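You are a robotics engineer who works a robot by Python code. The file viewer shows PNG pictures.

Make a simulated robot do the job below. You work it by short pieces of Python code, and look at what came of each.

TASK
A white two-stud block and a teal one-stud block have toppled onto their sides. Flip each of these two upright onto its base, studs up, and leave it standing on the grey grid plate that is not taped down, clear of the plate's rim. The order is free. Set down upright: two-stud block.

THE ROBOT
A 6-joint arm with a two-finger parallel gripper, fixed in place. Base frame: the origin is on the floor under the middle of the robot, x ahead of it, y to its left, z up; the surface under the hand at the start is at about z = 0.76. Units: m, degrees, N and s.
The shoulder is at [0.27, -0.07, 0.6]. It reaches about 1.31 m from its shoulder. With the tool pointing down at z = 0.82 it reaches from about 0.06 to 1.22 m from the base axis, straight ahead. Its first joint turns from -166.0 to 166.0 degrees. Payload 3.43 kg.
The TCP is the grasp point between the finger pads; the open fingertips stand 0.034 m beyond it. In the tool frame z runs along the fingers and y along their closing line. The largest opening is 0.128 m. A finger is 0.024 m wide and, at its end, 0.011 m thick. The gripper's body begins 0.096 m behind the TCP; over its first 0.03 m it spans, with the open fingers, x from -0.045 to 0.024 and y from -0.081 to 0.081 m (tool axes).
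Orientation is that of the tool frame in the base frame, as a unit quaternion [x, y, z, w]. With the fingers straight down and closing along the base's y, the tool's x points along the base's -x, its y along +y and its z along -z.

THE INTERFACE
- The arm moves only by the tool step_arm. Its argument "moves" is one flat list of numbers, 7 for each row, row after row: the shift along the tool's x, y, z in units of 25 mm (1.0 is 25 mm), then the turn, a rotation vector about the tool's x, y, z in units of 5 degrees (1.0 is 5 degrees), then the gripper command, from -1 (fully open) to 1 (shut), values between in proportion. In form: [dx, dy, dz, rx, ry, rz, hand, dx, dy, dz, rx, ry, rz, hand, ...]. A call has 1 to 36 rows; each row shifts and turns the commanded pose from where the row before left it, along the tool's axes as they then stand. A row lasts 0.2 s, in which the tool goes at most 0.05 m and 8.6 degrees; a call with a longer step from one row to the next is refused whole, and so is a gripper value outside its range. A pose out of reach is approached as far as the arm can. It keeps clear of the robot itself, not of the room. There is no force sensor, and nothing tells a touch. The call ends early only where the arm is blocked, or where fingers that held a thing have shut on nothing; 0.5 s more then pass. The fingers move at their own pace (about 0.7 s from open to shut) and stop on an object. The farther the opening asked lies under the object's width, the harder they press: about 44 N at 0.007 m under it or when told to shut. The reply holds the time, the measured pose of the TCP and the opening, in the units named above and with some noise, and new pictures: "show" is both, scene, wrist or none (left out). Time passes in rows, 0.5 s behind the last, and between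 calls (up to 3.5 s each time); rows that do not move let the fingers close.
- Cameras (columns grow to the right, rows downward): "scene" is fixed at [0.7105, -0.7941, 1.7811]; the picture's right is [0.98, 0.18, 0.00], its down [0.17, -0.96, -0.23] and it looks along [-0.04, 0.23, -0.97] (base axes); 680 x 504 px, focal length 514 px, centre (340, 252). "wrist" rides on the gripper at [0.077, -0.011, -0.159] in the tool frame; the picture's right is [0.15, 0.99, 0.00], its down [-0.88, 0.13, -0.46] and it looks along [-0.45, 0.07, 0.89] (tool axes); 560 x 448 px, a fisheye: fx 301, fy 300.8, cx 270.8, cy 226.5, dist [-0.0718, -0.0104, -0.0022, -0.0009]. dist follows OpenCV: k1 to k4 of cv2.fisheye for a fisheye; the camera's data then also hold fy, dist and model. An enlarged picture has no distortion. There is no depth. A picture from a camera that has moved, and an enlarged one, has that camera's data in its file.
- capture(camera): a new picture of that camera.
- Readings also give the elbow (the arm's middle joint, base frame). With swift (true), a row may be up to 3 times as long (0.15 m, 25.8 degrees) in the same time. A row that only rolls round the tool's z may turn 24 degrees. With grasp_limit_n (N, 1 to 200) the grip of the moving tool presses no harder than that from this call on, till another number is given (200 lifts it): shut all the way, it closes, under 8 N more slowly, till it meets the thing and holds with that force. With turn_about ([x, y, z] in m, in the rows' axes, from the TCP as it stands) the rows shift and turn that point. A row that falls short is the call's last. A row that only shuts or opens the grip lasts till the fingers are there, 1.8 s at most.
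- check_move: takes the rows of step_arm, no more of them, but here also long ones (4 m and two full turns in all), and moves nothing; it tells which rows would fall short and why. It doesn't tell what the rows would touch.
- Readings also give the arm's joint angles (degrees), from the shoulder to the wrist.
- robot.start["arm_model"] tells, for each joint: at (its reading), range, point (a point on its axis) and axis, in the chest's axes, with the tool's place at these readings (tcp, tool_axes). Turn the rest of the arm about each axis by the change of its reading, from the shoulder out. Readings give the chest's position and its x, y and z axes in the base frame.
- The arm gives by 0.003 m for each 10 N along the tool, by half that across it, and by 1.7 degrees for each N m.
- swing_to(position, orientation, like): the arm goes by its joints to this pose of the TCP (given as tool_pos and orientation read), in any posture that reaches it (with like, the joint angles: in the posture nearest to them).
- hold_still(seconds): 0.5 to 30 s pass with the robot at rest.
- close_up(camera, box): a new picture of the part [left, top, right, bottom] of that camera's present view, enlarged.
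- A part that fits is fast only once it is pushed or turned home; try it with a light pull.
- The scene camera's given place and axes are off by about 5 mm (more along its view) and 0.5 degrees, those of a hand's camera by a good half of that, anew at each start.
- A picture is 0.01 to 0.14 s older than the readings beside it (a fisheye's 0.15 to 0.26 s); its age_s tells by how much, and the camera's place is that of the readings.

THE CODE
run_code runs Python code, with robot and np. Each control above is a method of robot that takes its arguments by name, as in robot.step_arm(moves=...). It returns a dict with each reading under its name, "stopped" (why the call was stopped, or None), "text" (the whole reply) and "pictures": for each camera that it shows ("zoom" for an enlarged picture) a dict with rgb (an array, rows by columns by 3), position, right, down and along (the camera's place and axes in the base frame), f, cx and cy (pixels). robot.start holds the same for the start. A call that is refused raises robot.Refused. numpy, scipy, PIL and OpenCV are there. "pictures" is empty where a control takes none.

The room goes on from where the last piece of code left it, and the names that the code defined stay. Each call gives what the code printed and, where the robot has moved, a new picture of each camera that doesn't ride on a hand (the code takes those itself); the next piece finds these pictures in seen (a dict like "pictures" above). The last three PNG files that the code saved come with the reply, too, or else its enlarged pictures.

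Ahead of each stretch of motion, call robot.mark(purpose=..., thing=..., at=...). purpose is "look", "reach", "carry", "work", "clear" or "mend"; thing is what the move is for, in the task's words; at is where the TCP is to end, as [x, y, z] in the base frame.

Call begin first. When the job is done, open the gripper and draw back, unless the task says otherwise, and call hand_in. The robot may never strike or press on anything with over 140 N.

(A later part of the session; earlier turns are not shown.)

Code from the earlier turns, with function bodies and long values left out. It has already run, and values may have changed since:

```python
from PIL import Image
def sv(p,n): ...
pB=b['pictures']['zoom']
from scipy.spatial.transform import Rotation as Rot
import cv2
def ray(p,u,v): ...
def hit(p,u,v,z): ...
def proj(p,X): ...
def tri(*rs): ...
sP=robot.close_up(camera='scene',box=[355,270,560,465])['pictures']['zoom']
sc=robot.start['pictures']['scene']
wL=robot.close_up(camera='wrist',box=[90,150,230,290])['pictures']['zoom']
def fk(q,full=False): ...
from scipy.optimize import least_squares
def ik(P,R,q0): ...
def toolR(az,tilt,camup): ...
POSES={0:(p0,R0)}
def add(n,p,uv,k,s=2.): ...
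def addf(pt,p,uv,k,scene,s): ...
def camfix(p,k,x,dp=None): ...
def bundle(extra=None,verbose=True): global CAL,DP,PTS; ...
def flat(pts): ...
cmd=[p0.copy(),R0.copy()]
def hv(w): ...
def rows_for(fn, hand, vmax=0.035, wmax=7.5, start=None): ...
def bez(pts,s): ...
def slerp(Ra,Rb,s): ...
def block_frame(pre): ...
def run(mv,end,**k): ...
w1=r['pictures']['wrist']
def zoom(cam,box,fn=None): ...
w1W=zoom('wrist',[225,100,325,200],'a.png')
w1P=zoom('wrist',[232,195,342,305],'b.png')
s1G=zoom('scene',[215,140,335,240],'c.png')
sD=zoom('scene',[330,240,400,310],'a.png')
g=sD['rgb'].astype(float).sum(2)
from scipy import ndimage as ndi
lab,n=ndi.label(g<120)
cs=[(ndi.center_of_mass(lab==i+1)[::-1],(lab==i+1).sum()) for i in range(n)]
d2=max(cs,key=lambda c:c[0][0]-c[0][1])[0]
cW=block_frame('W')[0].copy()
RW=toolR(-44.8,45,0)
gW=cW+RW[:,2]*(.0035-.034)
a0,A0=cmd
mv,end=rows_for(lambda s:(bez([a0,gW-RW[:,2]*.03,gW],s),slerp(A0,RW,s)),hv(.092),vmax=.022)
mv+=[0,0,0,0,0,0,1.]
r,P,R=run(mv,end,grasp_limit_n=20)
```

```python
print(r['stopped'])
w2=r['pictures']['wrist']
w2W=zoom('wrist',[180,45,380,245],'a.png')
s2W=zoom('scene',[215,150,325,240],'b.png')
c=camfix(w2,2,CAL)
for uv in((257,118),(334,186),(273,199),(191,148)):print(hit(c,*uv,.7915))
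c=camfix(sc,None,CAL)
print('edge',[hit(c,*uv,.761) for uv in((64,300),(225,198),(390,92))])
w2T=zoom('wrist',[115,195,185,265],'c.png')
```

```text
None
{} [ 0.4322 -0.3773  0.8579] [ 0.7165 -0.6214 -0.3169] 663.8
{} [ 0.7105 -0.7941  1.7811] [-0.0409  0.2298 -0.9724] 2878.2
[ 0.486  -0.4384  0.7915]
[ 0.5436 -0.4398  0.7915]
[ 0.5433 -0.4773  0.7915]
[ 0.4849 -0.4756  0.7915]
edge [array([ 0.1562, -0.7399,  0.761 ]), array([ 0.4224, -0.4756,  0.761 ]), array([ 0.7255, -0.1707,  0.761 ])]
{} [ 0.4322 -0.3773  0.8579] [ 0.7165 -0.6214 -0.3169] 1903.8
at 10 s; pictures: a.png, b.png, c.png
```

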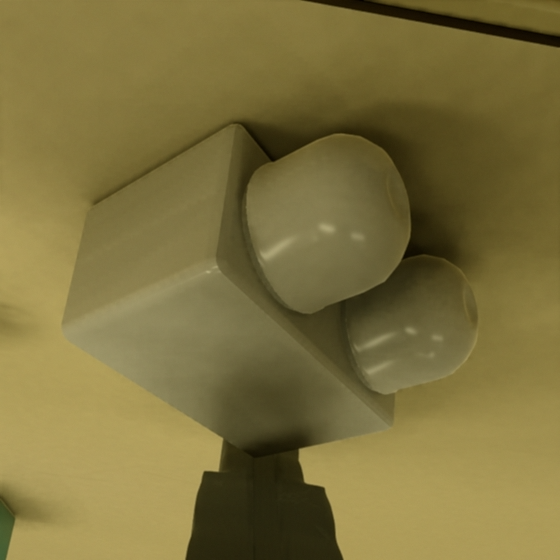

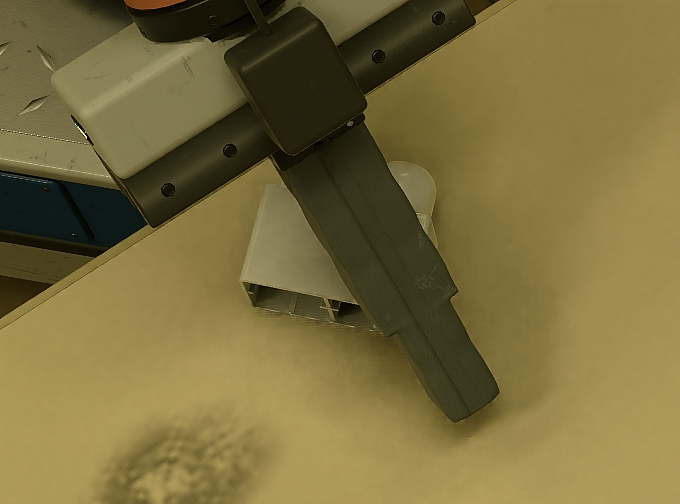

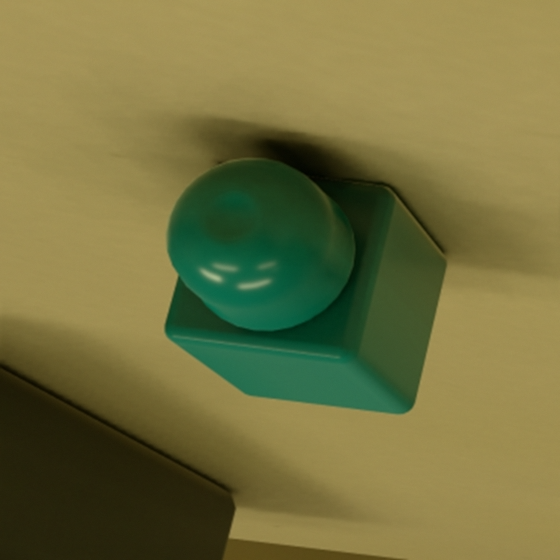

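```python
for n,uv in (('V1',(217,268)),('V2',(394,428)),('V3',(253,458)),('V4',(59,333)),('V4low',(92,205))): add(n,w2W,uv,2,3)
for n,uv in (('V1',(266,183)),('V4',(239,282)),('V4low',(251,308))): add(n,s2W,uv,None,2)
for n,uv in (('T1',(162,334)),('T2',(355,360)),('T3',(410,416)),('T4',(245,394)),('T3low',(447,257))): add(n,w2T,uv,2,3)
def flat2(pts):
    r=flat(pts)
    for a,b in(('1','4'),):
        r.append((np.linalg.norm(pts['V'+a]-pts['V'+b])-np.linalg.norm(pts['W'+a]-pts['W'+b]))/.0005)
    zs=np.array([pts[n][2] for n in pts if len(n)==2 and n[0] in 'WV']);r+=list((zs-zs.mean())/.0005)
    return r
bundle(flat2)
cw=camfix(w2W,2,CAL,DP[2]);cs_=camfix(s2W,None,CAL)
def corners(x):
    R=Rot.from_euler('z',x[3],degrees=True).as_matrix();L,H,D=x[4:7]
    d={'1':(-H/2,-L/2,D/2),'2':(-H/2,L/2,D/2),'3':(H/2,L/2,D/2),'4':(H/2,-L/2,D/2)}
    d.update({k+'low':(a,b,-c) for k,(a,b,c) in list(d.items())})
    return {k:x[:3]+R@np.array(v) for k,v in d.items()}
ob=[(cw,'1',(217,268)),(cw,'2',(394,428)),(cw,'3',(253,458)),(cw,'4',(59,333)),(cw,'4low',(92,205)),(cw,'1low',(238,121)),(cs_,'1',(266,183)),(cs_,'4',(239,282)),(cs_,'4low',(251,308))]
s=least_squares(lambda x:np.r_[np.ravel([proj(p,corners(x)[k])[0]-uv for p,k,uv in ob])/2,(x[4:]-[.062,.038,.0305])/.0005],[.515,-.458,.776,-91,.062,.038,.0305],x_scale=[.001,.001,.001,1,.001,.001,.001])
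print(s.x,s.fun);xV=s.x
print(block_frame('T'))
for tilt in(45,35,25):
  for cu in(0,1):
    Rg=toolR(xV[3],tilt,cu);g=xV[:3]-Rg[:,2]*.0305
    for back in(0,.06):
        q,e=ik(g+[0,0,back],Rg,[55,-20,0,130,-50,40,60+170*cu]);print(tilt,cu,back,q.round(1),round(e,4),fk(q,1)[2][5])
```

```text
cal [ 0.0001  0.0003 -0.0011  0.0047 -0.0111 -0.0021  0.0007 -0.002  -0.001
  0.005   0.0007 -0.0039] rms 0.47825688776206987
W1 [ 0.5381 -0.512   0.7904] [0.0008 0.0009 0.001 ]
W2 [ 0.5815 -0.4681  0.7903] [0.0008 0.0008 0.001 ]
W3 [ 0.6089 -0.4947  0.7906] [0.0009 0.0009 0.001 ]
W4 [ 0.5652 -0.5392  0.7908] [0.0008 0.001  0.001 ]
W3low [ 0.6085 -0.4948  0.7598] [0.0009 0.001  0.0013]
T1 [ 0.5568 -0.6913  0.79  ] [0.0011 0.0014 0.0011]
T2 [ 0.5785 -0.67    0.79  ] [0.0011 0.0013 0.001 ]
T3 [ 0.6052 -0.6969  0.7904] [0.0011 0.0014 0.0011]
T4 [ 0.5844 -0.7181  0.7904] [0.0012 0.0014 0.0011]
T3low [ 0.6048 -0.697   0.7599] [0.0012 0.0014 0.0011]
dot [ 0.7057 -0.6052  0.7599] [0.0011 0.0012 0.0011]
stain [ 0.7402 -0.6411  0.7599] [0.0015 0.0016 0.0011]
Pcorner [ 0.7694 -0.7366  0.7728] [0.0019 0.0022 0.0015]
Pcorner2 [ 0.9199 -0.8974  0.7718] [0.0025 0.0029 0.002 ]
ring1 [ 0.8573 -0.7403  0.7712] [0.0018 0.0019 0.0015]
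ring2 [ 0.8793 -0.7641  0.771 ] [0.0018 0.002  0.0015]
ring3 [ 0.9011 -0.7871  0.7709] [0.0019 0.0022 0.0015]
ring4 [ 0.9227 -0.8103  0.7708] [0.0021 0.0023 0.0016]
ring12 [ 0.8809 -0.7185  0.7711] [0.0018 0.0019 0.0015]
ring22 [ 0.903  -0.7419  0.7709] [0.0019 0.002  0.0015]
dot2 [ 0.7556 -0.5543  0.7598] [0.0012 0.0012 0.0011]
V1 [ 0.4877 -0.4414  0.7905] [0.0009 0.0009 0.001 ]
V4 [ 0.4859 -0.4799  0.7903] [0.0008 0.001  0.001 ]
V4low [ 0.4859 -0.4796  0.7598] [0.0009 0.001  0.0011]
{0: array([ 0.0001, -0.0001,  0.0001, -0.0014, -0.001 , -0.0003]), 1: array([ 0.0003,  0.0005, -0.0009,  0.0013,  0.0005,  0.0028]), 2: array([-0.0002, -0.0003,  0.0003, -0.0005,  0.0003, -0.0005])}
[  0.5177  -0.4618   0.775  -92.1825   0.0617   0.0383   0.0302] [-0.432  -0.953  -1.2428  1.6027  0.5659  0.2231  0.9192  0.1623 -0.5505
  0.653   0.5052 -1.0249 -0.1248  0.4795  0.2271 -0.4279  0.5006  0.134
 -0.5388  0.6704 -0.5432]
(array([ 0.5812, -0.6941,  0.7902]), np.float64(-44.70690318640111), np.float64(-45.00184026726842), np.float64(0.0381565976390003), np.float64(0.030006050942779396))
45 0 0 [ 37.1 -17.7   0.  135.4 -52.9  46.6  87.6] 0.0 [ 0.5252 -0.2629  0.9741]
45 0 0.06 [ 37.1 -19.9   0.  129.5 -47.5  51.8  79.4] 0.0 [ 0.5252 -0.2629  1.0341]
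45 1 0 [ 37.1 -17.7   0.  135.4 -52.9  46.6 267.6] 0.0 [ 0.5253 -0.2629  0.9741]
45 1 0.06 [ 37.1 -19.9   0.  129.5 -47.5  51.8 259.4] 0.0 [ 0.5253 -0.2629  1.0341]
35 0 0 [ 42.2 -16.4   0.  130.6 -36.3  47.9  70.5] 0.0 [ 0.5237 -0.3005  1.0056]
35 0 0.06 [ 42.2 -18.2   0.  124.6 -32.7  54.3  64.8] 0.0 [ 0.5237 -0.3005  1.0656]
35 1 0 [ 42.2 -16.4   0.  130.6 -36.3  47.9 250.5] 0.0 [ 0.5239 -0.3005  1.0056]
35 1 0.06 [ 42.2 -18.2   0.  124.6 -32.8  54.3 244.9] 0.0 [ 0.5239 -0.3005  1.0656]
25 0 0 [ 47.2 -14.2   0.  125.8 -22.2  52.3  56.1] 0.0 [ 0.5221 -0.3429  1.0301]
25 0 0.06 [ 47.2 -15.6   0.  119.7 -20.3  59.3  52.8] 0.0 [ 0.5221 -0.3429  1.0901]
25 1 0 [ 47.2 -14.2   0.  125.8 -22.2  52.3 236.1] 0.0 [ 0.5223 -0.3429  1.0301]
25 1 0.06 [ 47.2 -15.6   0.  119.7 -20.3  59.3 232.9] 0.0 [ 0.5223 -0.3429  1.0901]
at 10 s; pictures: none, as the robot has not moved
```

```python
cW=xV[:3].copy();cW[2]=.7752
RW=toolR(xV[3],45,0)
gW=cW+RW[:,2]*(.0045-.034)
preW=gW-RW[:,2]*.035+[0,0,.018]
a0,A0=cmd
def sm(s,a,b):
    t=np.clip((s-a)/(b-a),0,1);return t*t*(3-2*t)
fn=lambda s:(bez([a0,a0+[0,0,.07],preW+[0,.005,.03],preW],s),slerp(A0,RW,sm(s,.12,.95)))
mv,end=rows_for(fn,lambda s:hv(.092*sm(s,.12,.6)),vmax=.025)
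print(len(mv)//7,robot.check_move(moves=mv)['text'])
robot.mark(purpose='mend',thing='white two-stud block',at=[float(v) for v in preW])
r,P,R=run(mv,end);POSES[3]=(P,R);wid3=r['gripper_width']
sv(r['pictures']['wrist'],'a.png')
w3W=zoom('wrist',[185,75,365,255],'b.png')
s3W=zoom('scene',[215,140,325,230],'c.png')
```

```text
11 every row is in reach
t: 13.0
tool_pos: [0.519, -0.4153, 0.8403]
orientation: [0.665, 0.642, -0.276, 0.264]
gripper_width: 0.0921
joint angles: [33.3, -21.5, 0.0, 132.0, -48.4, 53.7, 83.0]
elbow: [0.1259, 0.0207, 1.1502]
joints allow a turn about the tool's z of: [90.0, -250.0]
chest position: [0.2696, -0.0004, 0.5988]
chest axes: [[1.0, 0.0, -0.0011], [0.0, 1.0, 0.0008], [0.0011, -0.0008, 1.0]]
err [-0.0004  0.0009  0.0015] [0.1066 0.1831 0.0888]
{} [ 0.5145 -0.2482  0.8988] [ 0.0331 -0.949  -0.3134] 797.5
{} [ 0.7105 -0.7941  1.7811] [-0.0409  0.2298 -0.9724] 2878.2
at 13 s; pictures: scene, a.png, b.png, c.png
```

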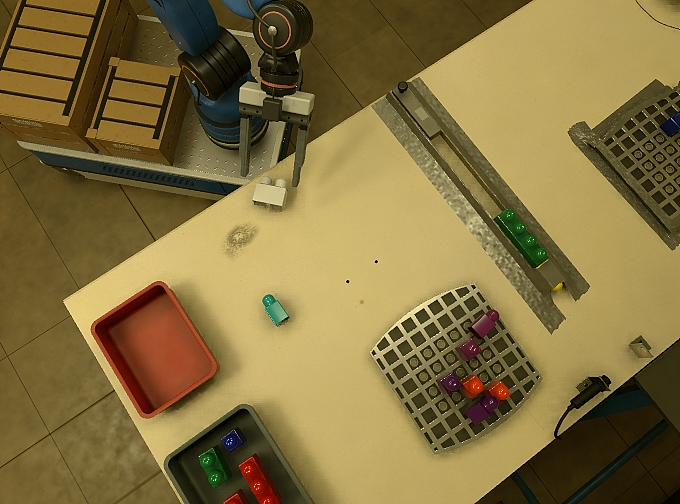

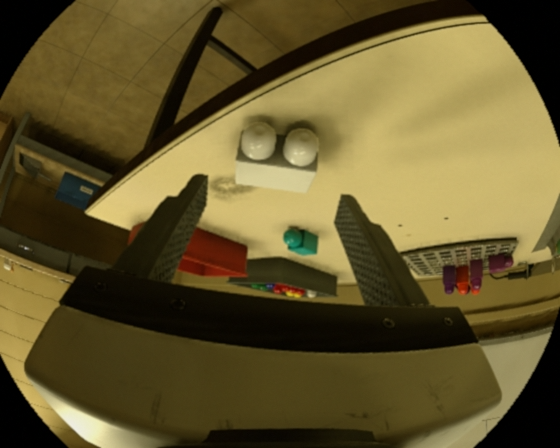

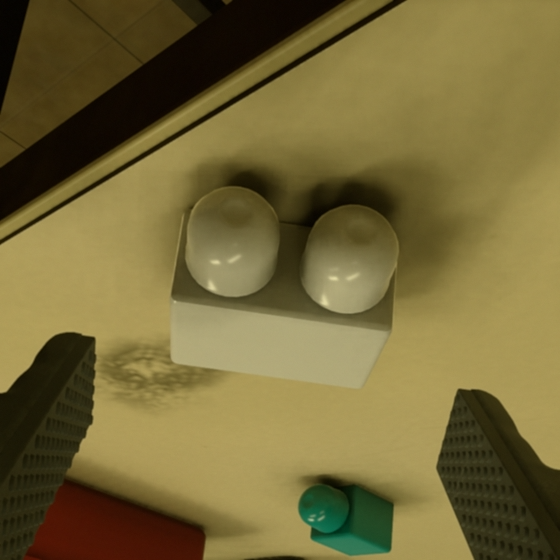

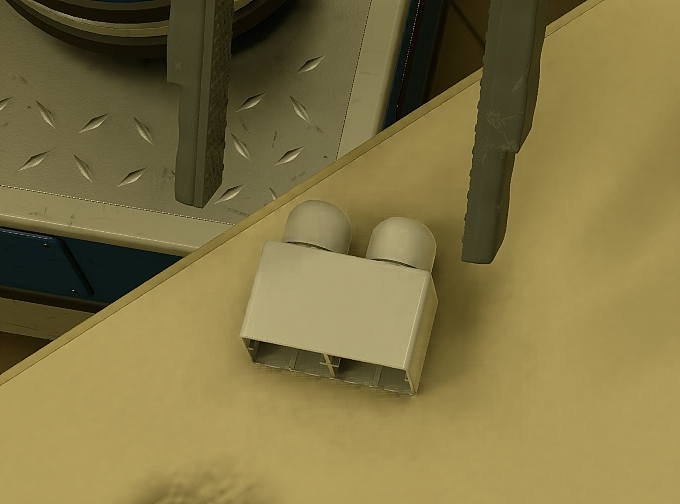

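```python
for n,uv in (('V1',(171,298)),('V2',(392,328)),('V3',(362,389)),('V4',(170,362)),('T2',(350,531)),('T3',(391,552))): add(n,w3W,uv,3,2)
for n,uv in (('V1',(266,240)),('V2',(430,271)),('V3',(406,370)),('V4',(239,338)),('V3low',(415,395))): add(n,s3W,uv,None,2)
addf((.012,-.046,.034),w3W,(95,338),3,0,3);addf((-.012,-.046,.034),w3W,(93,417),3,0,3)
addf((.012,.046,.034),w3W,(458,389),3,0,3);addf((-.012,.046,.034),w3W,(437,467),3,0,3)
w3P=zoom('wrist',[385,190,525,310],'a.png')
w3T=zoom('wrist',[270,210,330,270],'b.png')
bundle(flat2,False)
print(block_frame('V'),block_frame('T'),PTS['V4low'],DP[3])
c=camfix(w3P,3,CAL,DP[3])
for n in PTS:
    if n[0] in 'rdsP':print(n,proj(c,PTS[n]))
c=camfix(w3W,3,CAL);P,R=POSES[3]
print(proj(c,np.array([P+R@np.array([x,y,.034]) for y in(-.046,.046) for x in(.012,-.012)])))
print(proj(camfix(s3W,None,CAL),np.array([P+R@np.array([x,y,.034]) for y in(-.046,.046) for x in(.012,-.012)])))
```

```text
{} [ 0.5145 -0.2482  0.8988] [ 0.0331 -0.949  -0.3134] 580.3
{} [ 0.5145 -0.2482  0.8988] [ 0.0331 -0.949  -0.3134] 2089.0
cal [-0.0005  0.0003 -0.001   0.0041 -0.0112 -0.0044  0.0007 -0.002  -0.0009
  0.0041 -0.0009 -0.0009] rms 0.646184035467491
(array([ 0.5177, -0.4615,  0.7897]), np.float64(-92.24691416568983), np.float64(-91.51893736722423), np.float64(0.038987838465995905), np.float64(0.06167484534586984)) (array([ 0.5807, -0.6943,  0.7897]), np.float64(-44.770951244858175), np.float64(-44.993677923750326), np.float64(0.038272574302958384), np.float64(0.02999386773452187)) [ 0.486  -0.4794  0.7593] [ 0.0002 -0.0003  0.0021 -0.0015 -0.0005  0.0007]
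dot [[ 36.3049 202.5342]]
stain [[ 57.1002 223.2713]]
Pcorner [[ 30.7693 270.6248]]
Pcorner2 [[ 87.6769 312.5541]]
ring1 [[124.3998 281.6391]]
ring2 [[130.5559 288.6971]]
ring3 [[136.4878 295.1938]]
ring4 [[141.6413 301.1292]]
ring12 [[167.7457 280.3841]]
ring22 [[172.5077 287.7876]]
dot2 [[162.6014 186.6292]]
[[ 96.9973 337.6069]
 [ 92.3634 424.651 ]
 [453.9337 388.2144]
 [431.6422 470.3183]]
[[223.725  182.7507]
 [204.274  208.292 ]
 [472.7168 233.7875]
 [458.2228 260.437 ]]
at 13 s; pictures: a.png, b.png
```

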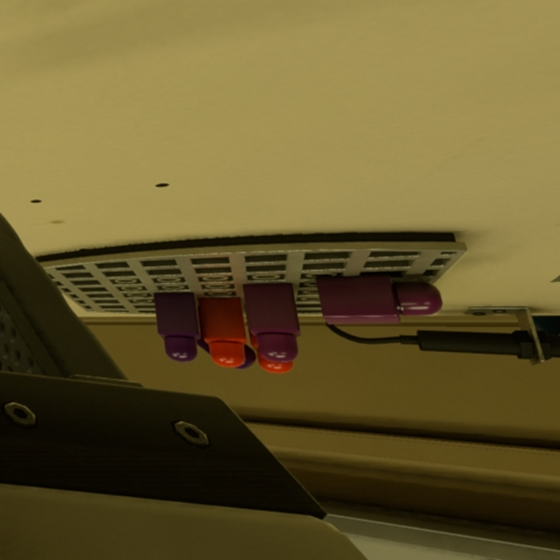

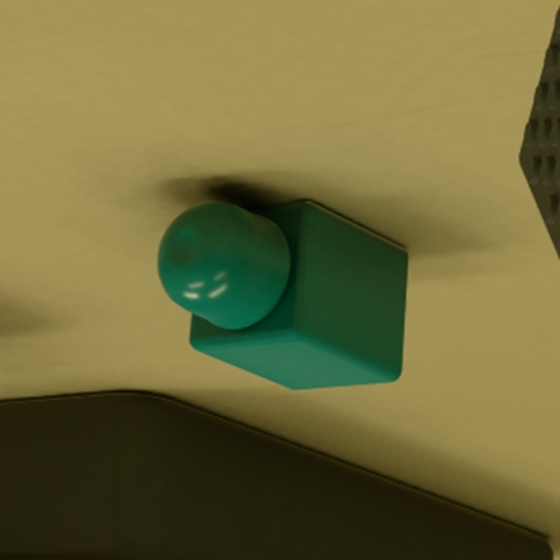

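```python
cW=np.array([.5179,-.4620,.7730]);RW=toolR(-92.0,45,0)
gW=cW+RW[:,2]*(.0045-.034)
a0,A0=cmd
mv,end=rows_for(lambda s:(bez([a0,gW-RW[:,2]*.02,gW],s),slerp(A0,RW,s)),hv(.080),vmax=.018)
robot.mark(purpose='mend',thing='white two-stud block',at=[float(v) for v in gW])
r,P,R=run(mv,end,grasp_limit_n=7);POSES[4]=(P,R);wid4=r['gripper_width']
w4W=zoom('wrist',[195,115,355,275],'b.png')
s4W=zoom('scene',[215,140,325,230],'c.png')
```

```text
t: 14.9
tool_pos: [0.5183, -0.4404, 0.7949]
orientation: [0.663, 0.644, -0.275, 0.264]
gripper_width: 0.0818
joint angles: [37.1, -18.2, 0.0, 135.3, -52.3, 46.8, 86.6]
elbow: [0.1597, 0.0128, 1.1595]
joints allow a turn about the tool's z of: [80.0, -260.0]
chest position: [0.2696, -0.0004, 0.5988]
chest axes: [[1.0, 0.0, -0.0011], [0.0, 1.0, 0.0009], [0.0011, -0.0009, 1.0]]
err [-0.0003  0.0008  0.001 ] [0.182  0.2312 0.2362]
{} [ 0.5131 -0.2735  0.8538] [ 0.0356 -0.9492 -0.3128] 960.4
{} [ 0.7105 -0.7941  1.7811] [-0.0409  0.2298 -0.9724] 2878.2
at 15 s; pictures: scene, b.png, c.png
```

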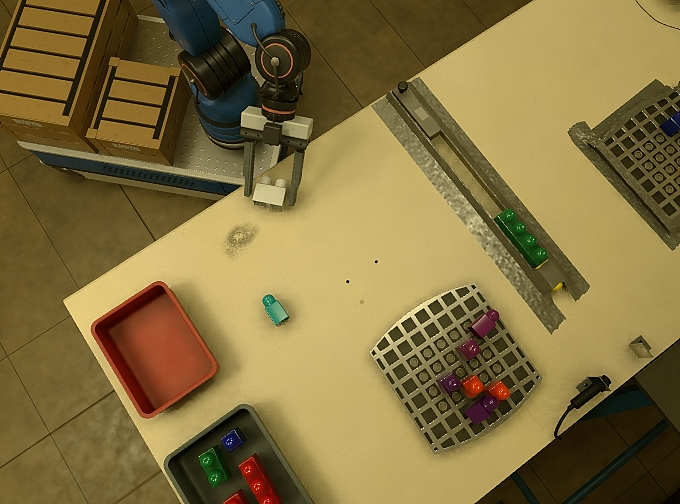

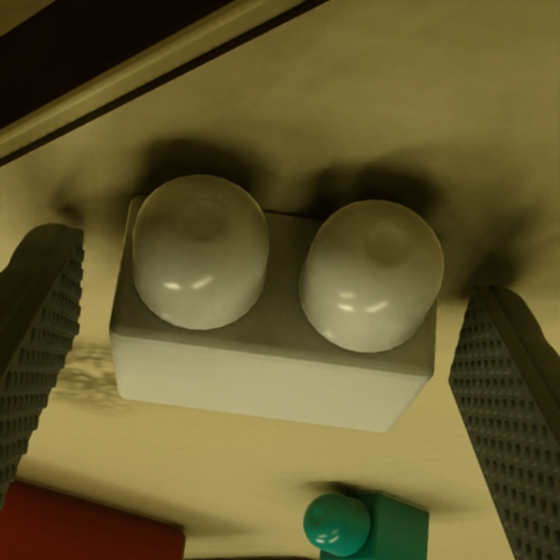

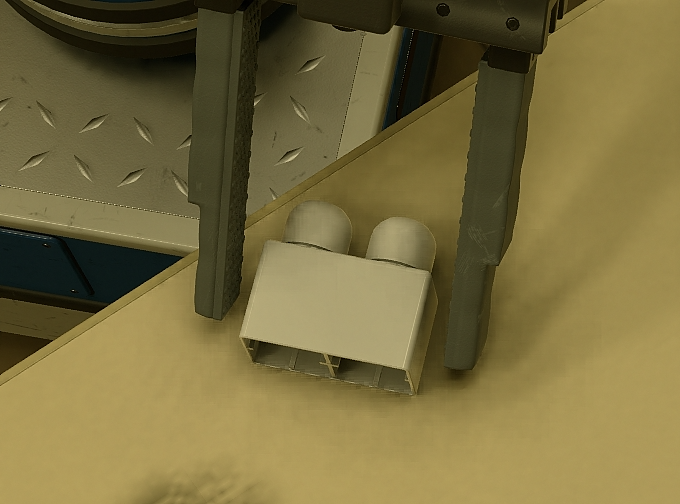

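```python
for n,uv in (('V1',(109,330)),('V2',(434,377)),('V3',(387,433)),('V4',(118,399))): add(n,w4W,uv,4,2.5)
HW=hv(.053)
r,P,R=run([0,0,0,0,0,0,HW],tuple(cmd),grasp_limit_n=7);POSES[5]=(P,R)
w5W=zoom('wrist',[195,115,355,275],'b.png')
s5W=zoom('scene',[215,140,325,230],'c.png')
```

```text
t: 16.4
tool_pos: [0.518, -0.4401, 0.7953]
orientation: [0.666, 0.641, -0.276, 0.264]
gripper_width: 0.0631
joint angles: [37.0, -18.2, 0.0, 135.3, -52.4, 47.0, 87.0]
elbow: [0.162, 0.012, 1.1582]
joints allow a turn about the tool's z of: [80.0, -260.0]
chest position: [0.2696, -0.0004, 0.5988]
chest axes: [[1.0, 0.0, -0.0011], [0.0, 1.0, 0.0008], [0.0011, -0.0008, 1.0]]
err [-0.0006  0.0011  0.0014] [ 0.1052  0.1213 -0.2434]
{} [ 0.514  -0.2722  0.8531] [ 0.0322 -0.9496 -0.3118] 960.4
{} [ 0.7105 -0.7941  1.7811] [-0.0409  0.2298 -0.9724] 2878.2
at 16 s; pictures: scene, b.png, c.png
```

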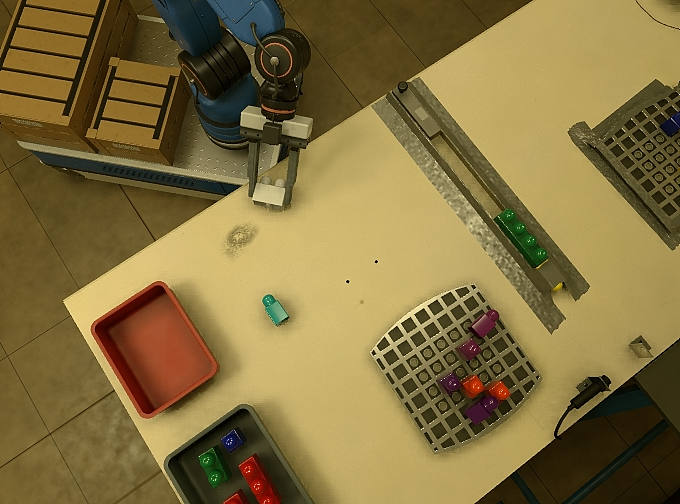

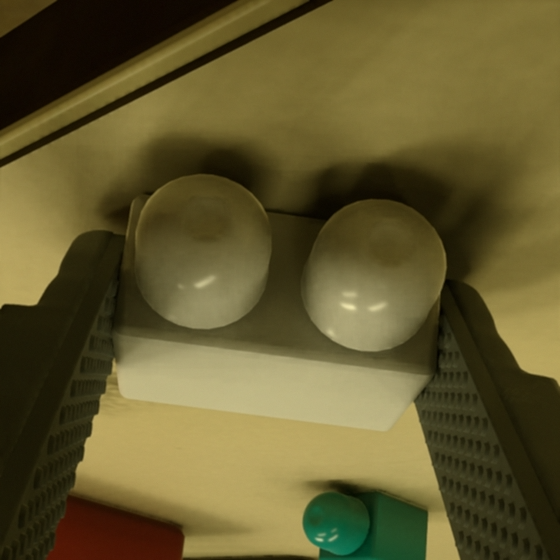

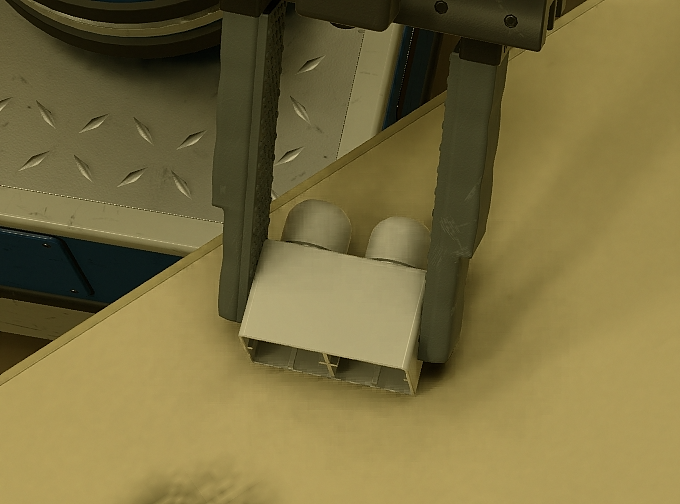

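```python
add('dot',w3P,(36,201.5),3,.7);add('dot2',w3P,(162,185),3,.7)
bundle(flat2,False)
print(block_frame('V'),PTS['V4low'],PTS['ring1'],PTS['Pcorner'],PTS['Pcorner2'],PTS['dot'],DP)
ZP=.7715
O=PTS['ring1'].copy();O[2]=ZP
v=PTS['ring4']-PTS['ring1'];v[2]=0;pitch=np.linalg.norm(v)/3;v/=np.linalg.norm(v);u=np.cross([0,0,1],v)
azv=np.degrees(np.arctan2(v[1],v[0]));print(pitch,azv)
def platemap(p,rects,fn):
    S=2500;N=800
    uu,vv=np.meshgrid(np.arange(N)/S-.1,np.arange(N)/S-.12)
    X=O+uu.reshape(-1,1)*u+vv.reshape(-1,1)*v
    m=proj(p,X).reshape(N,N,2).astype(np.float32)
    im=cv2.remap(p['rgb'],m[...,0],m[...,1],cv2.INTER_CUBIC)
    for (a,b,c,d),col in rects:
        cv2.rectangle(im,(int((a+.1)*S),int((b+.12)*S)),(int((c+.1)*S),int((d+.12)*S)),col,1)
    Image.fromarray(im).save(fn)
wu,wv=0,-.5*pitch;tu,tv=2.5*pitch,-1*pitch
rects=[((wu-.015,wv-.031,wu+.015,wv+.031),(255,255,255)),((wu-.06,wv+.041,wu+.013,wv+.057),(255,0,0)),((wu-.06,wv-.041,wu+.013,wv-.057),(255,0,0)),
((tu-.015,tv-.015,tu+.015,tv+.015),(0,255,255)),((tu+.025,tv-.06,tu+.041,tv+.013),(255,0,0)),((tu-.025,tv-.06,tu-.041,tv+.013),(255,0,0))]
platemap(camfix(sP,None,CAL),rects,'a.png')
```

```text
cal [-0.0002  0.0003 -0.0015  0.0045 -0.0105 -0.0043  0.0005 -0.002  -0.0011
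  0.0037  0.0001 -0.0007] rms 0.6515948052593408
(array([ 0.5175, -0.4614,  0.7901]), np.float64(-92.15462602200853), np.float64(-91.5898466944184), np.float64(0.03902465606394732), np.float64(0.06173752014264249)) [ 0.4858 -0.4794  0.7595] [ 0.8564 -0.7409  0.7708] [ 0.7686 -0.737   0.7722] [ 0.9187 -0.8982  0.7712] [ 0.7053 -0.6054  0.7595] {0: array([ 0.    , -0.0001,  0.0001, -0.0016, -0.0005,  0.0002]), 1: array([ 0.0003,  0.0004, -0.0019,  0.0012,  0.0013,  0.0018]), 2: array([-0.0005, -0.    ,  0.    ,  0.0001,  0.0003, -0.0012]), 3: array([ 0.    , -0.0002,  0.0026, -0.0017, -0.0013,  0.0005]), 4: array([ 0.0003, -0.    , -0.0002,  0.0002,  0.    ,  0.    ]), 5: array([ 0., -0., -0., -0.,  0., -0.])}
0.03194328978196948 -47.069306427574304
at 16 s; pictures: a.png
```

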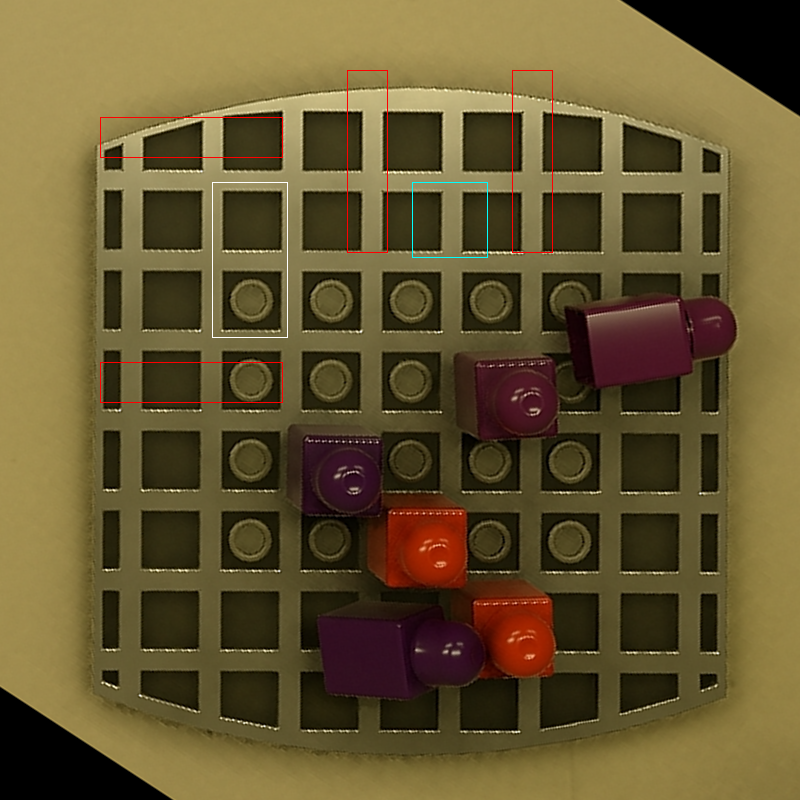

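```python
Pg=(POSES[4][0]+POSES[5][0])/2;Rg=RW
B=(PTS['V3']+PTS['V4'])/2-[0,0,.0152]
Bt=Rg.T@(B-Pg);print(Bt);Bt[1]=0
RP=toolR(azv+90,45,1)
print('stud axis at place',RP@Rg.T@np.array([-np.cos(np.radians(-92)),-np.sin(np.radians(-92)),0]))
tgtW=O+u*0.0005+v*(-.5*pitch)
pW=tgtW-RP@Bt;hov=pW+[0,0,.014]
a0,A0=cmd
fn=lambda s:(bez([a0,a0+[0,-.005,.12],hov+[-.05,.02,.13],hov],s),slerp(A0,RP,sm(s,.08,.85)))
mv,end=rows_for(fn,HW,vmax=.035,wmax=7)
q=r['joint angles']
for s in np.linspace(0,1,11):
    q,e=ik(*fn(s),q);print(q.round(0),fn(s)[0]+fn(s)[1]@Bt)
ck=robot.check_move(moves=mv)['text'];print(len(mv)//7,ck)
if 'every row' in ck:
    robot.mark(purpose='carry',thing='white two-stud block',at=[float(x) for x in hov])
    r,P,R=run(mv,end,grasp_limit_n=10);POSES[6]=(P,R)
    sv(r['pictures']['wrist'],'a.png')
    w6W=zoom('wrist',[195,115,355,275],'b.png')
    s6W=zoom('scene',[355,295,485,400],'c.png')
```

```text
[-0.0146  0.      0.0429]
stud axis at place [0. 0. 1.]
[ 37. -18.   0. 136. -53.  46.  88.] [ 0.5172 -0.4818  0.7738]
[ 38. -18.   0. 131. -50.  48.  83.] [ 0.5246 -0.4909  0.8073]
[ 41. -15.   0. 124. -39.  51.  74.] [ 0.5443 -0.511   0.8319]
[ 46.  -9.   0. 113. -23.  57.  65.] [ 0.5742 -0.5376  0.8473]
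[ 52.  -1.   0. 100.  -5.  67.  59.] [ 0.6128 -0.5673  0.8559]
[57.  9.  0. 88. 10. 79. 59.] [ 0.6579 -0.5982  0.8601]
[61. 19.  0. 76. 24. 89. 64.] [ 0.7061 -0.6297  0.8606]
[63. 27.  0. 67. 35. 95. 70.] [ 0.7529 -0.6612  0.8561]
[63. 34.  0. 60. 42. 98. 75.] [ 0.7938 -0.6909  0.8432]
[62. 39.  0. 55. 44. 98. 77.] [ 0.825  -0.7157  0.8194]
[61. 42.  0. 53. 44. 97. 76.] [ 0.8459 -0.7289  0.7855]
21 every row is in reach
t: 21.1
tool_pos: [0.8301, -0.741, 0.8278]
orientation: [0.86, 0.337, 0.355, -0.141]
gripper_width: 0.063
joint angles: [61.4, 40.8, 0.0, 53.7, 43.6, 96.6, 76.6]
elbow: [0.4667, -0.4288, 1.004]
joints allow a turn about the tool's z of: [90.0, -240.0]
chest position: [0.2726, -0.0017, 0.5979]
chest axes: [[1.0, 0.0, -0.0017], [0.0, 1.0, 0.0033], [0.0017, -0.0033, 1.0]]
err [-0.0012  0.0015  0.0016] [ 0.0916  0.1753 -0.057 ]
{} [ 0.7815 -0.7722  0.9939] [ 0.2713  0.1619 -0.9488] 960.4
{} [ 0.7105 -0.7941  1.7811] [-0.0409  0.2298 -0.9724] 2467.0
at 21 s; pictures: scene, a.png, b.png, c.png
```

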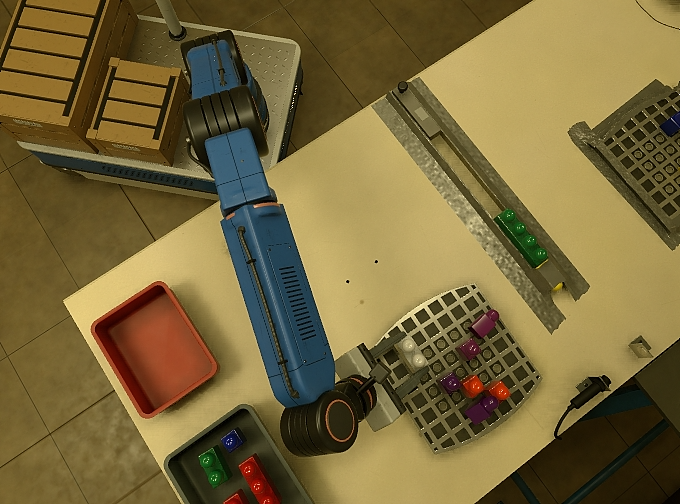

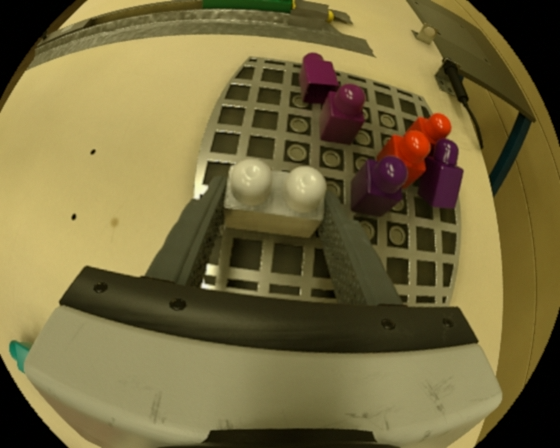

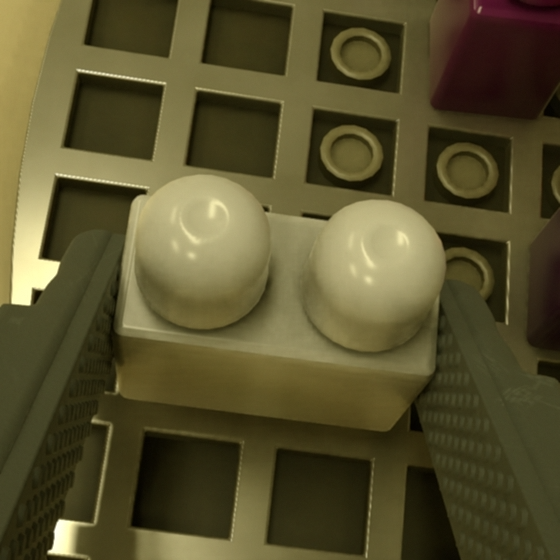

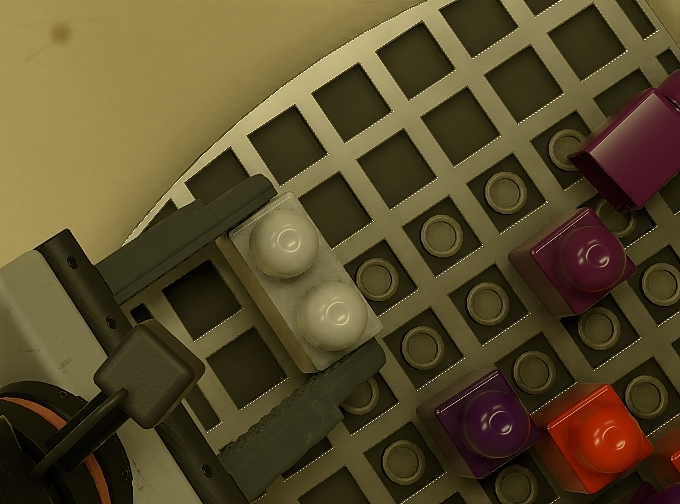

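```python
w6D=zoom('wrist',[50,135,150,235],'a.png')
w6R=zoom('wrist',[335,195,425,285],'b.png')
w6Q=zoom('wrist',[205,45,325,165],'c.png')
```

```text
{} [ 0.7815 -0.7722  0.9939] [ 0.2713  0.1619 -0.9488] 925.7
{} [ 0.7815 -0.7722  0.9939] [ 0.2713  0.1619 -0.9488] 1513.2
{} [ 0.7815 -0.7722  0.9939] [ 0.2713  0.1619 -0.9488] 1060.5
at 21 s; pictures: a.png, b.png, c.png
```

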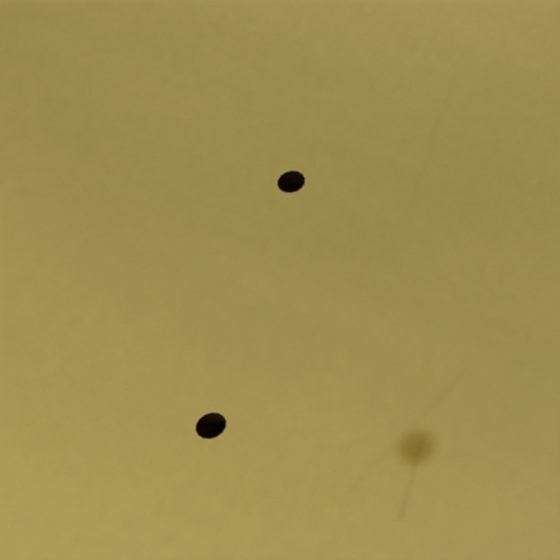

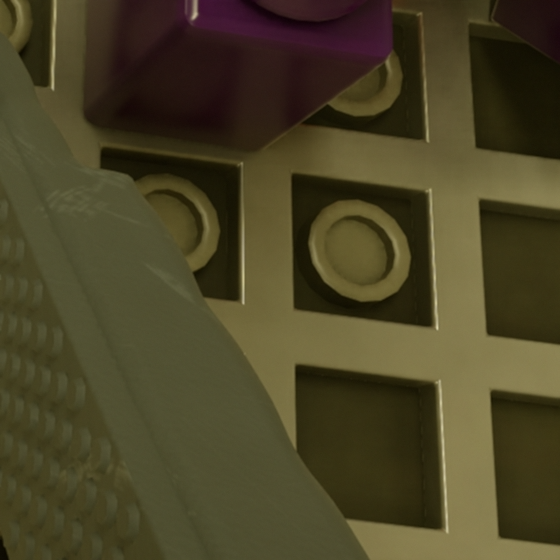

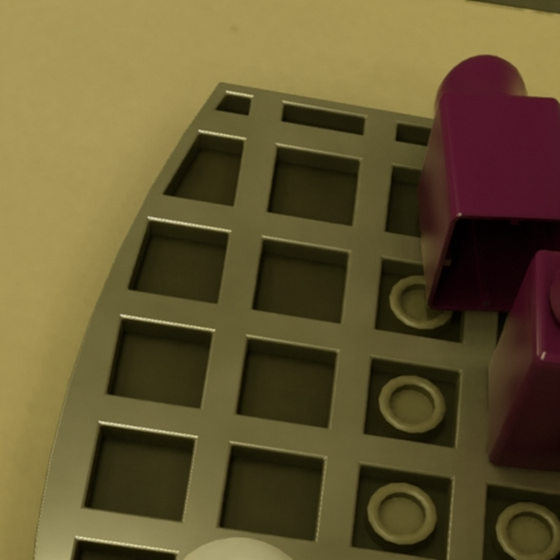

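```python
add('dot',w6D,(210.5,425.5),6,1);add('dot2',w6D,(291,181.5),6,1);add('stain',w6D,(415,447),6,2)
add('ring4',w6R,(359.5,250.5),6,1.5)
for n,a,b in (('ring13',(351.5,153.5),(442,236)),('ring14',(361,54),(506,192)),('ring23',(466.5,170.5),(488,303))):
    add(n,w6W,a,6,1);add(n,s6W,b,None,1.5)
add('ring13',w1P,(343,282),1,1);add('ring14',w1P,(417,292.5),1,1)
add('Pc3',w6Q,(219,82),6,1.5);add('Pc3',pB,(397,45),None,2);add('Pc3',w3P,(467,249),3,1)
bundle(flat2,False)
for n in PTS:
    if n[0] in 'rdsP':print(n,PTS[n])
print(DP[6],DP[4])
P,R=POSES[6]
# block pose in the same camera, by its corners
cw=camfix(w6W,6,CAL,DP[6])
B4=(PTS['V3']+PTS['V4'])/2-[0,0,.0152]
P4,R4=POSES[4];R4c=Rot.from_rotvec(DP[4][3:]).as_matrix()@R4;R6c=Rot.from_rotvec(DP[6][3:]).as_matrix()@R
T=lambda X:P+DP[6][:3]+R6c@R4c.T@(X-P4-DP[4][:3])
print('base',T(B4),[T(PTS['V'+k]) for k in'1234'],proj(cw,np.array([T(PTS['V'+k]) for k in'1234'])))
cs_=camfix(s6W,None,CAL)
print(tri(ray(cw,120,398),ray(cs_,214,243)),tri(ray(cw,112,329),ray(cs_,228,232)))
print('target',PTS['ring1']-v*pitch/2)
```

```text
cal [-0.      0.0004  0.0006  0.0044 -0.0123 -0.0003  0.0003 -0.0023 -0.0017
  0.0026  0.0006 -0.0041] rms 0.6544259574549401
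dot [ 0.7066 -0.605   0.7596]
stain [ 0.741  -0.6406  0.7596]
Pcorner [ 0.7705 -0.7367  0.7723]
Pcorner2 [ 0.9215 -0.8977  0.7711]
ring1 [ 0.8585 -0.7402  0.7707]
ring2 [ 0.8806 -0.764   0.7705]
ring3 [ 0.9025 -0.787   0.7704]
ring4 [ 0.9247 -0.8105  0.7704]
ring12 [ 0.8822 -0.7183  0.7707]
ring22 [ 0.9043 -0.7418  0.7705]
dot2 [ 0.7565 -0.5541  0.7594]
ring13 [ 0.9064 -0.6962  0.7707]
ring14 [ 0.9302 -0.6742  0.7706]
ring23 [ 0.9281 -0.7195  0.7705]
Pc3 [ 0.9574 -0.5646  0.7717]
[-0.0006 -0.0002 -0.      0.0003  0.0008  0.0003] [ 0.0004 -0.     -0.0002  0.0002 -0.      0.    ]
base [ 0.8433 -0.7279  0.7869] [array([ 0.8118, -0.7154,  0.8259]), array([ 0.8536, -0.7607,  0.8263]), array([ 0.8531, -0.761 ,  0.787 ]), array([ 0.8111, -0.7153,  0.787 ])] [[107.9296 337.7044]
 [432.3852 381.438 ]
 [385.7722 437.4127]
 [114.4757 400.9867]]
(array([ 0.8127, -0.717 ,  0.7913]), [np.float64(0.0010135709452200937), np.float64(0.0010135709452201048)]) (array([ 0.8141, -0.7146,  0.8256]), [np.float64(0.0007003410880932482), np.float64(0.0007003410880930061)])
target [ 0.8476 -0.7285  0.7707]
at 21 s; pictures: none, as the robot has not moved
```

```python
a0,A0=cmd
pW=a0+[.003,-.001,-.0158]
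mv,end=rows_for(lambda s:(bez([a0,pW+[0,0,.008],pW],s),A0),HW,vmax=.008)
robot.mark(purpose='carry',thing='white two-stud block',at=[float(x) for x in pW])
r,P,R=run(mv,end);POSES[7]=(P,R)
w7W=zoom('wrist',[195,115,355,275],'b.png')
s7W=zoom('scene',[355,295,485,400],'c.png')
```

```text
t: 22.2
tool_pos: [0.8337, -0.7433, 0.8127]
orientation: [0.86, 0.336, 0.357, -0.141]
gripper_width: 0.063
joint angles: [61.4, 41.2, 0.0, 54.7, 43.6, 95.6, 75.7]
elbow: [0.4676, -0.4299, 1.0021]
joints allow a turn about the tool's z of: [90.0, -240.0]
chest position: [0.2725, -0.0016, 0.598]
chest axes: [[1.0, 0.0, -0.0015], [0.0, 1.0, 0.0031], [0.0015, -0.0031, 1.0]]
err [-0.0006  0.0002  0.0023] [ 0.2098 -0.0058 -0.1876]
{} [ 0.7833 -0.7748  0.9806] [ 0.2736  0.164  -0.9477] 960.4
{} [ 0.7105 -0.7941  1.7811] [-0.0409  0.2298 -0.9724] 2467.0
at 22 s; pictures: scene, b.png, c.png
```

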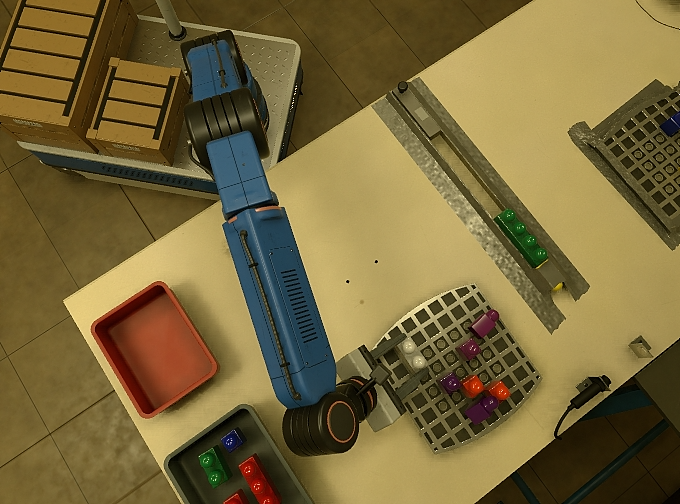

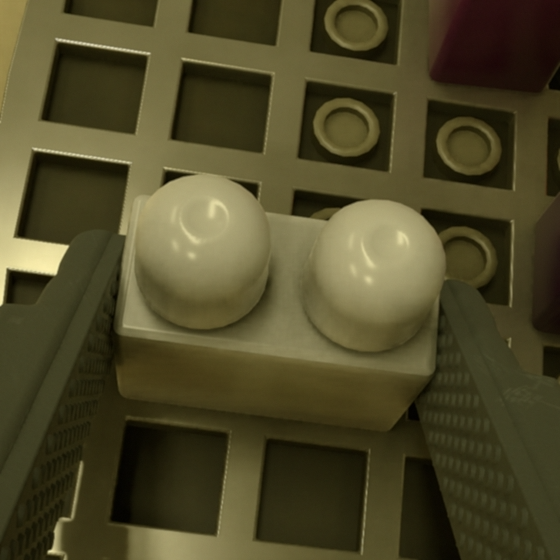

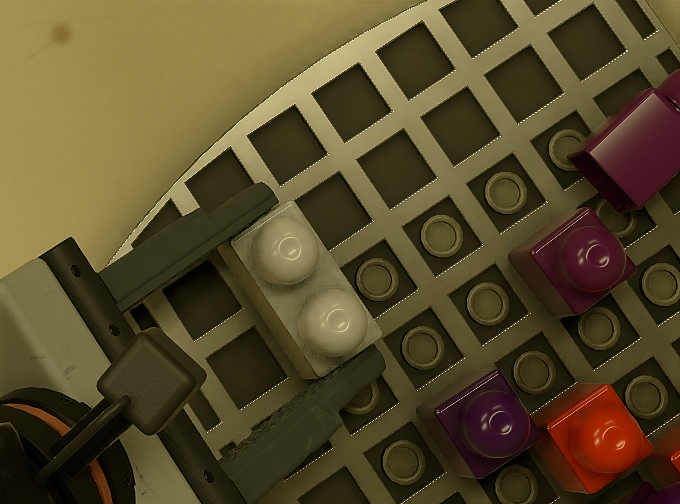

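```python
cT,aT1,aT2,_,_=block_frame('T');print(cT,aT1,aT2)
cT=cT.copy();cT[2]=.7730
RT=toolR(-44.9,45,1)
gT=cT+RT[:,2]*(.0045-.034);preT=gT-RT[:,2]*.035+[0,0,.018]
a0,A0=cmd
robot.mark(purpose='clear',thing='white two-stud block',at=[float(x) for x in a0-A0[:,2]*.05+[0,0,.035]])
up=a0-A0[:,2]*.05+[0,0,.035]
mv,end=rows_for(lambda s:(bez([a0,up],s),A0),hv(.080),vmax=.025)
r,P,R=run([0,0,0,0,0,0,hv(.080)]+mv,end)
w8W=zoom('wrist',[195,115,355,275],'a.png')
a0,A0=cmd
fn=lambda s:(bez([a0,a0+[-.06,-.01,.02],preT+[0,0,.06],preT],s),slerp(A0,RT,sm(s,0,.9)))
mv,end=rows_for(fn,lambda s:hv(.080-.022*sm(s,.1,.6)))
ck=robot.check_move(moves=mv)['text'];print(len(mv)//7,ck)
if 'every row' in ck and r['gripper_width']>.075:
    robot.mark(purpose='reach',thing='teal one-stud block',at=[float(x) for x in preT])
    r,P,R=run(mv,end);POSES[9]=(P,R)
    w9T=zoom('wrist',[205,165,345,305],'b.png')
    s9P=zoom('scene',[355,270,560,465],'c.png')
```

```text
[ 0.5818 -0.6943  0.79  ] -44.5176348803088 -44.8111372713773
t: 24.5
tool_pos: [0.807, -0.7671, 0.8816]
orientation: [0.86, 0.336, 0.357, -0.141]
gripper_width: 0.0803
joint angles: [63.5, 43.5, 0.0, 42.5, 44.5, 104.3, 81.3]
elbow: [0.459, -0.4561, 0.9851]
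joints allow a turn about the tool's z of: [90.0, -250.0]
chest position: [0.2726, -0.0017, 0.598]
chest axes: [[1.0, 0.0001, -0.0016], [-0.0001, 1.0, 0.0034], [0.0016, -0.0034, 1.0]]
err [-0.0014  0.0005  0.0009] [ 0.2098 -0.0058 -0.1876]
{} [ 0.7584 -0.8004  1.0478] [ 0.2733  0.165  -0.9477] 960.4
16 every row is in reach
t: 28.0
tool_pos: [0.5489, -0.6613, 0.8381]
orientation: [0.854, -0.354, 0.352, 0.145]
gripper_width: 0.0592
joint angles: [71.8, -2.1, 0.0, 115.9, 38.9, 30.4, 125.5]
elbow: [0.279, -0.0942, 1.1723]
joints allow a turn about the tool's z of: [40.0, -290.0]
chest position: [0.2712, -0.0008, 0.5985]
chest axes: [[1.0, 0.0001, -0.0012], [-0.0001, 1.0, 0.0017], [0.0012, -0.0017, 1.0]]
err [-0.0006  0.0008  0.0015] [ 0.23    0.1042 -0.093 ]
{} [ 0.5158 -0.6128  1.0035] [ 0.1692 -0.2637 -0.9497] 1142.6
{} [ 0.7105 -0.7941  1.7811] [-0.0409  0.2298 -0.9724] 1328.4
at 28 s; pictures: scene, a.png, b.png, c.png
```

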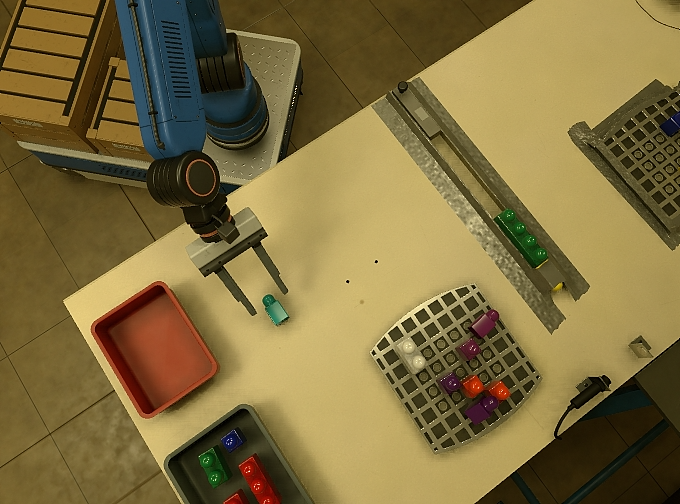

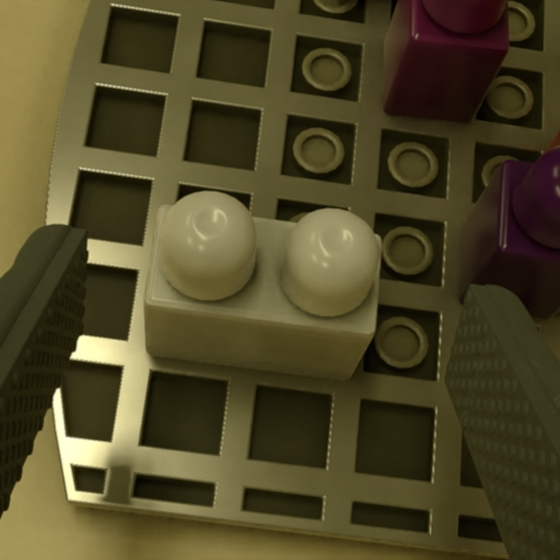

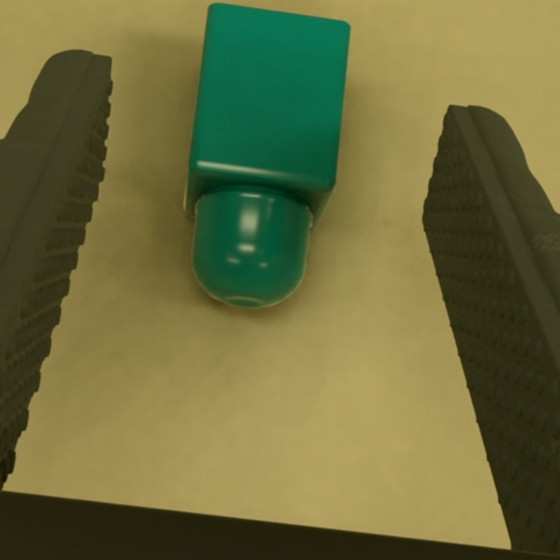

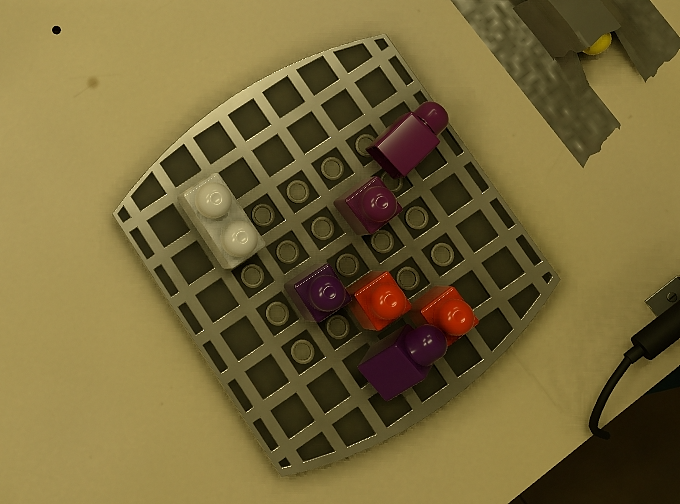

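```python
c=camfix(w9T,9,CAL)
obs=(('T1',(336,189)),('T2',(188,167)),('T3',(209,2)),('T4',(352,22)))
for n,uv in obs: print(n,hit(c,*uv,.790),PTS[n]);add(n,w9T,uv,9,2.5)
addf((.012,-.0296,.034),w9T,(112,56),9,0,4);addf((.012,.0296,.034),w9T,(449,104),9,0,4)
bundle(flat2,False);print(block_frame('T'),DP[9],PTS['T3low'])
P,R=POSES[9];c=camfix(w9T,9,CAL)
print(proj(c,np.array([P+R@np.array([.012,y,.034]) for y in(-.0296,.0296)])))
cc=np.mean([hit(c,*uv,.790) for n,uv in obs],0);print(cc,R.T@(cc-P))
```

```text
T1 [ 0.5554 -0.6896  0.79  ] [ 0.5574 -0.6916  0.7898]
T2 [ 0.577  -0.6685  0.79  ] [ 0.5789 -0.6702  0.7898]
T3 [ 0.6039 -0.6948  0.79  ] [ 0.6059 -0.6971  0.7903]
T4 [ 0.5824 -0.7167  0.79  ] [ 0.5851 -0.7184  0.7903]
cal [-0.0008  0.0014 -0.0015  0.0042 -0.012  -0.0019  0.0007 -0.0022 -0.001
  0.0028  0.0003 -0.0024] rms 0.6873889194959728
(array([ 0.581 , -0.6933,  0.7895]), np.float64(-44.64104449765461), np.float64(-44.81220970398773), np.float64(0.038024232713989525), np.float64(0.030178191180316706)) [ 0.0005 -0.0003  0.0002 -0.0003 -0.0004  0.0001] [ 0.6048 -0.6964  0.7593]
[[116.9852  51.6364]
 [448.2644  99.6617]]
[ 0.5801 -0.6927  0.79  ] [-0.0024  0.0002  0.0653]
at 28 s; pictures: none, as the robot has not moved
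```

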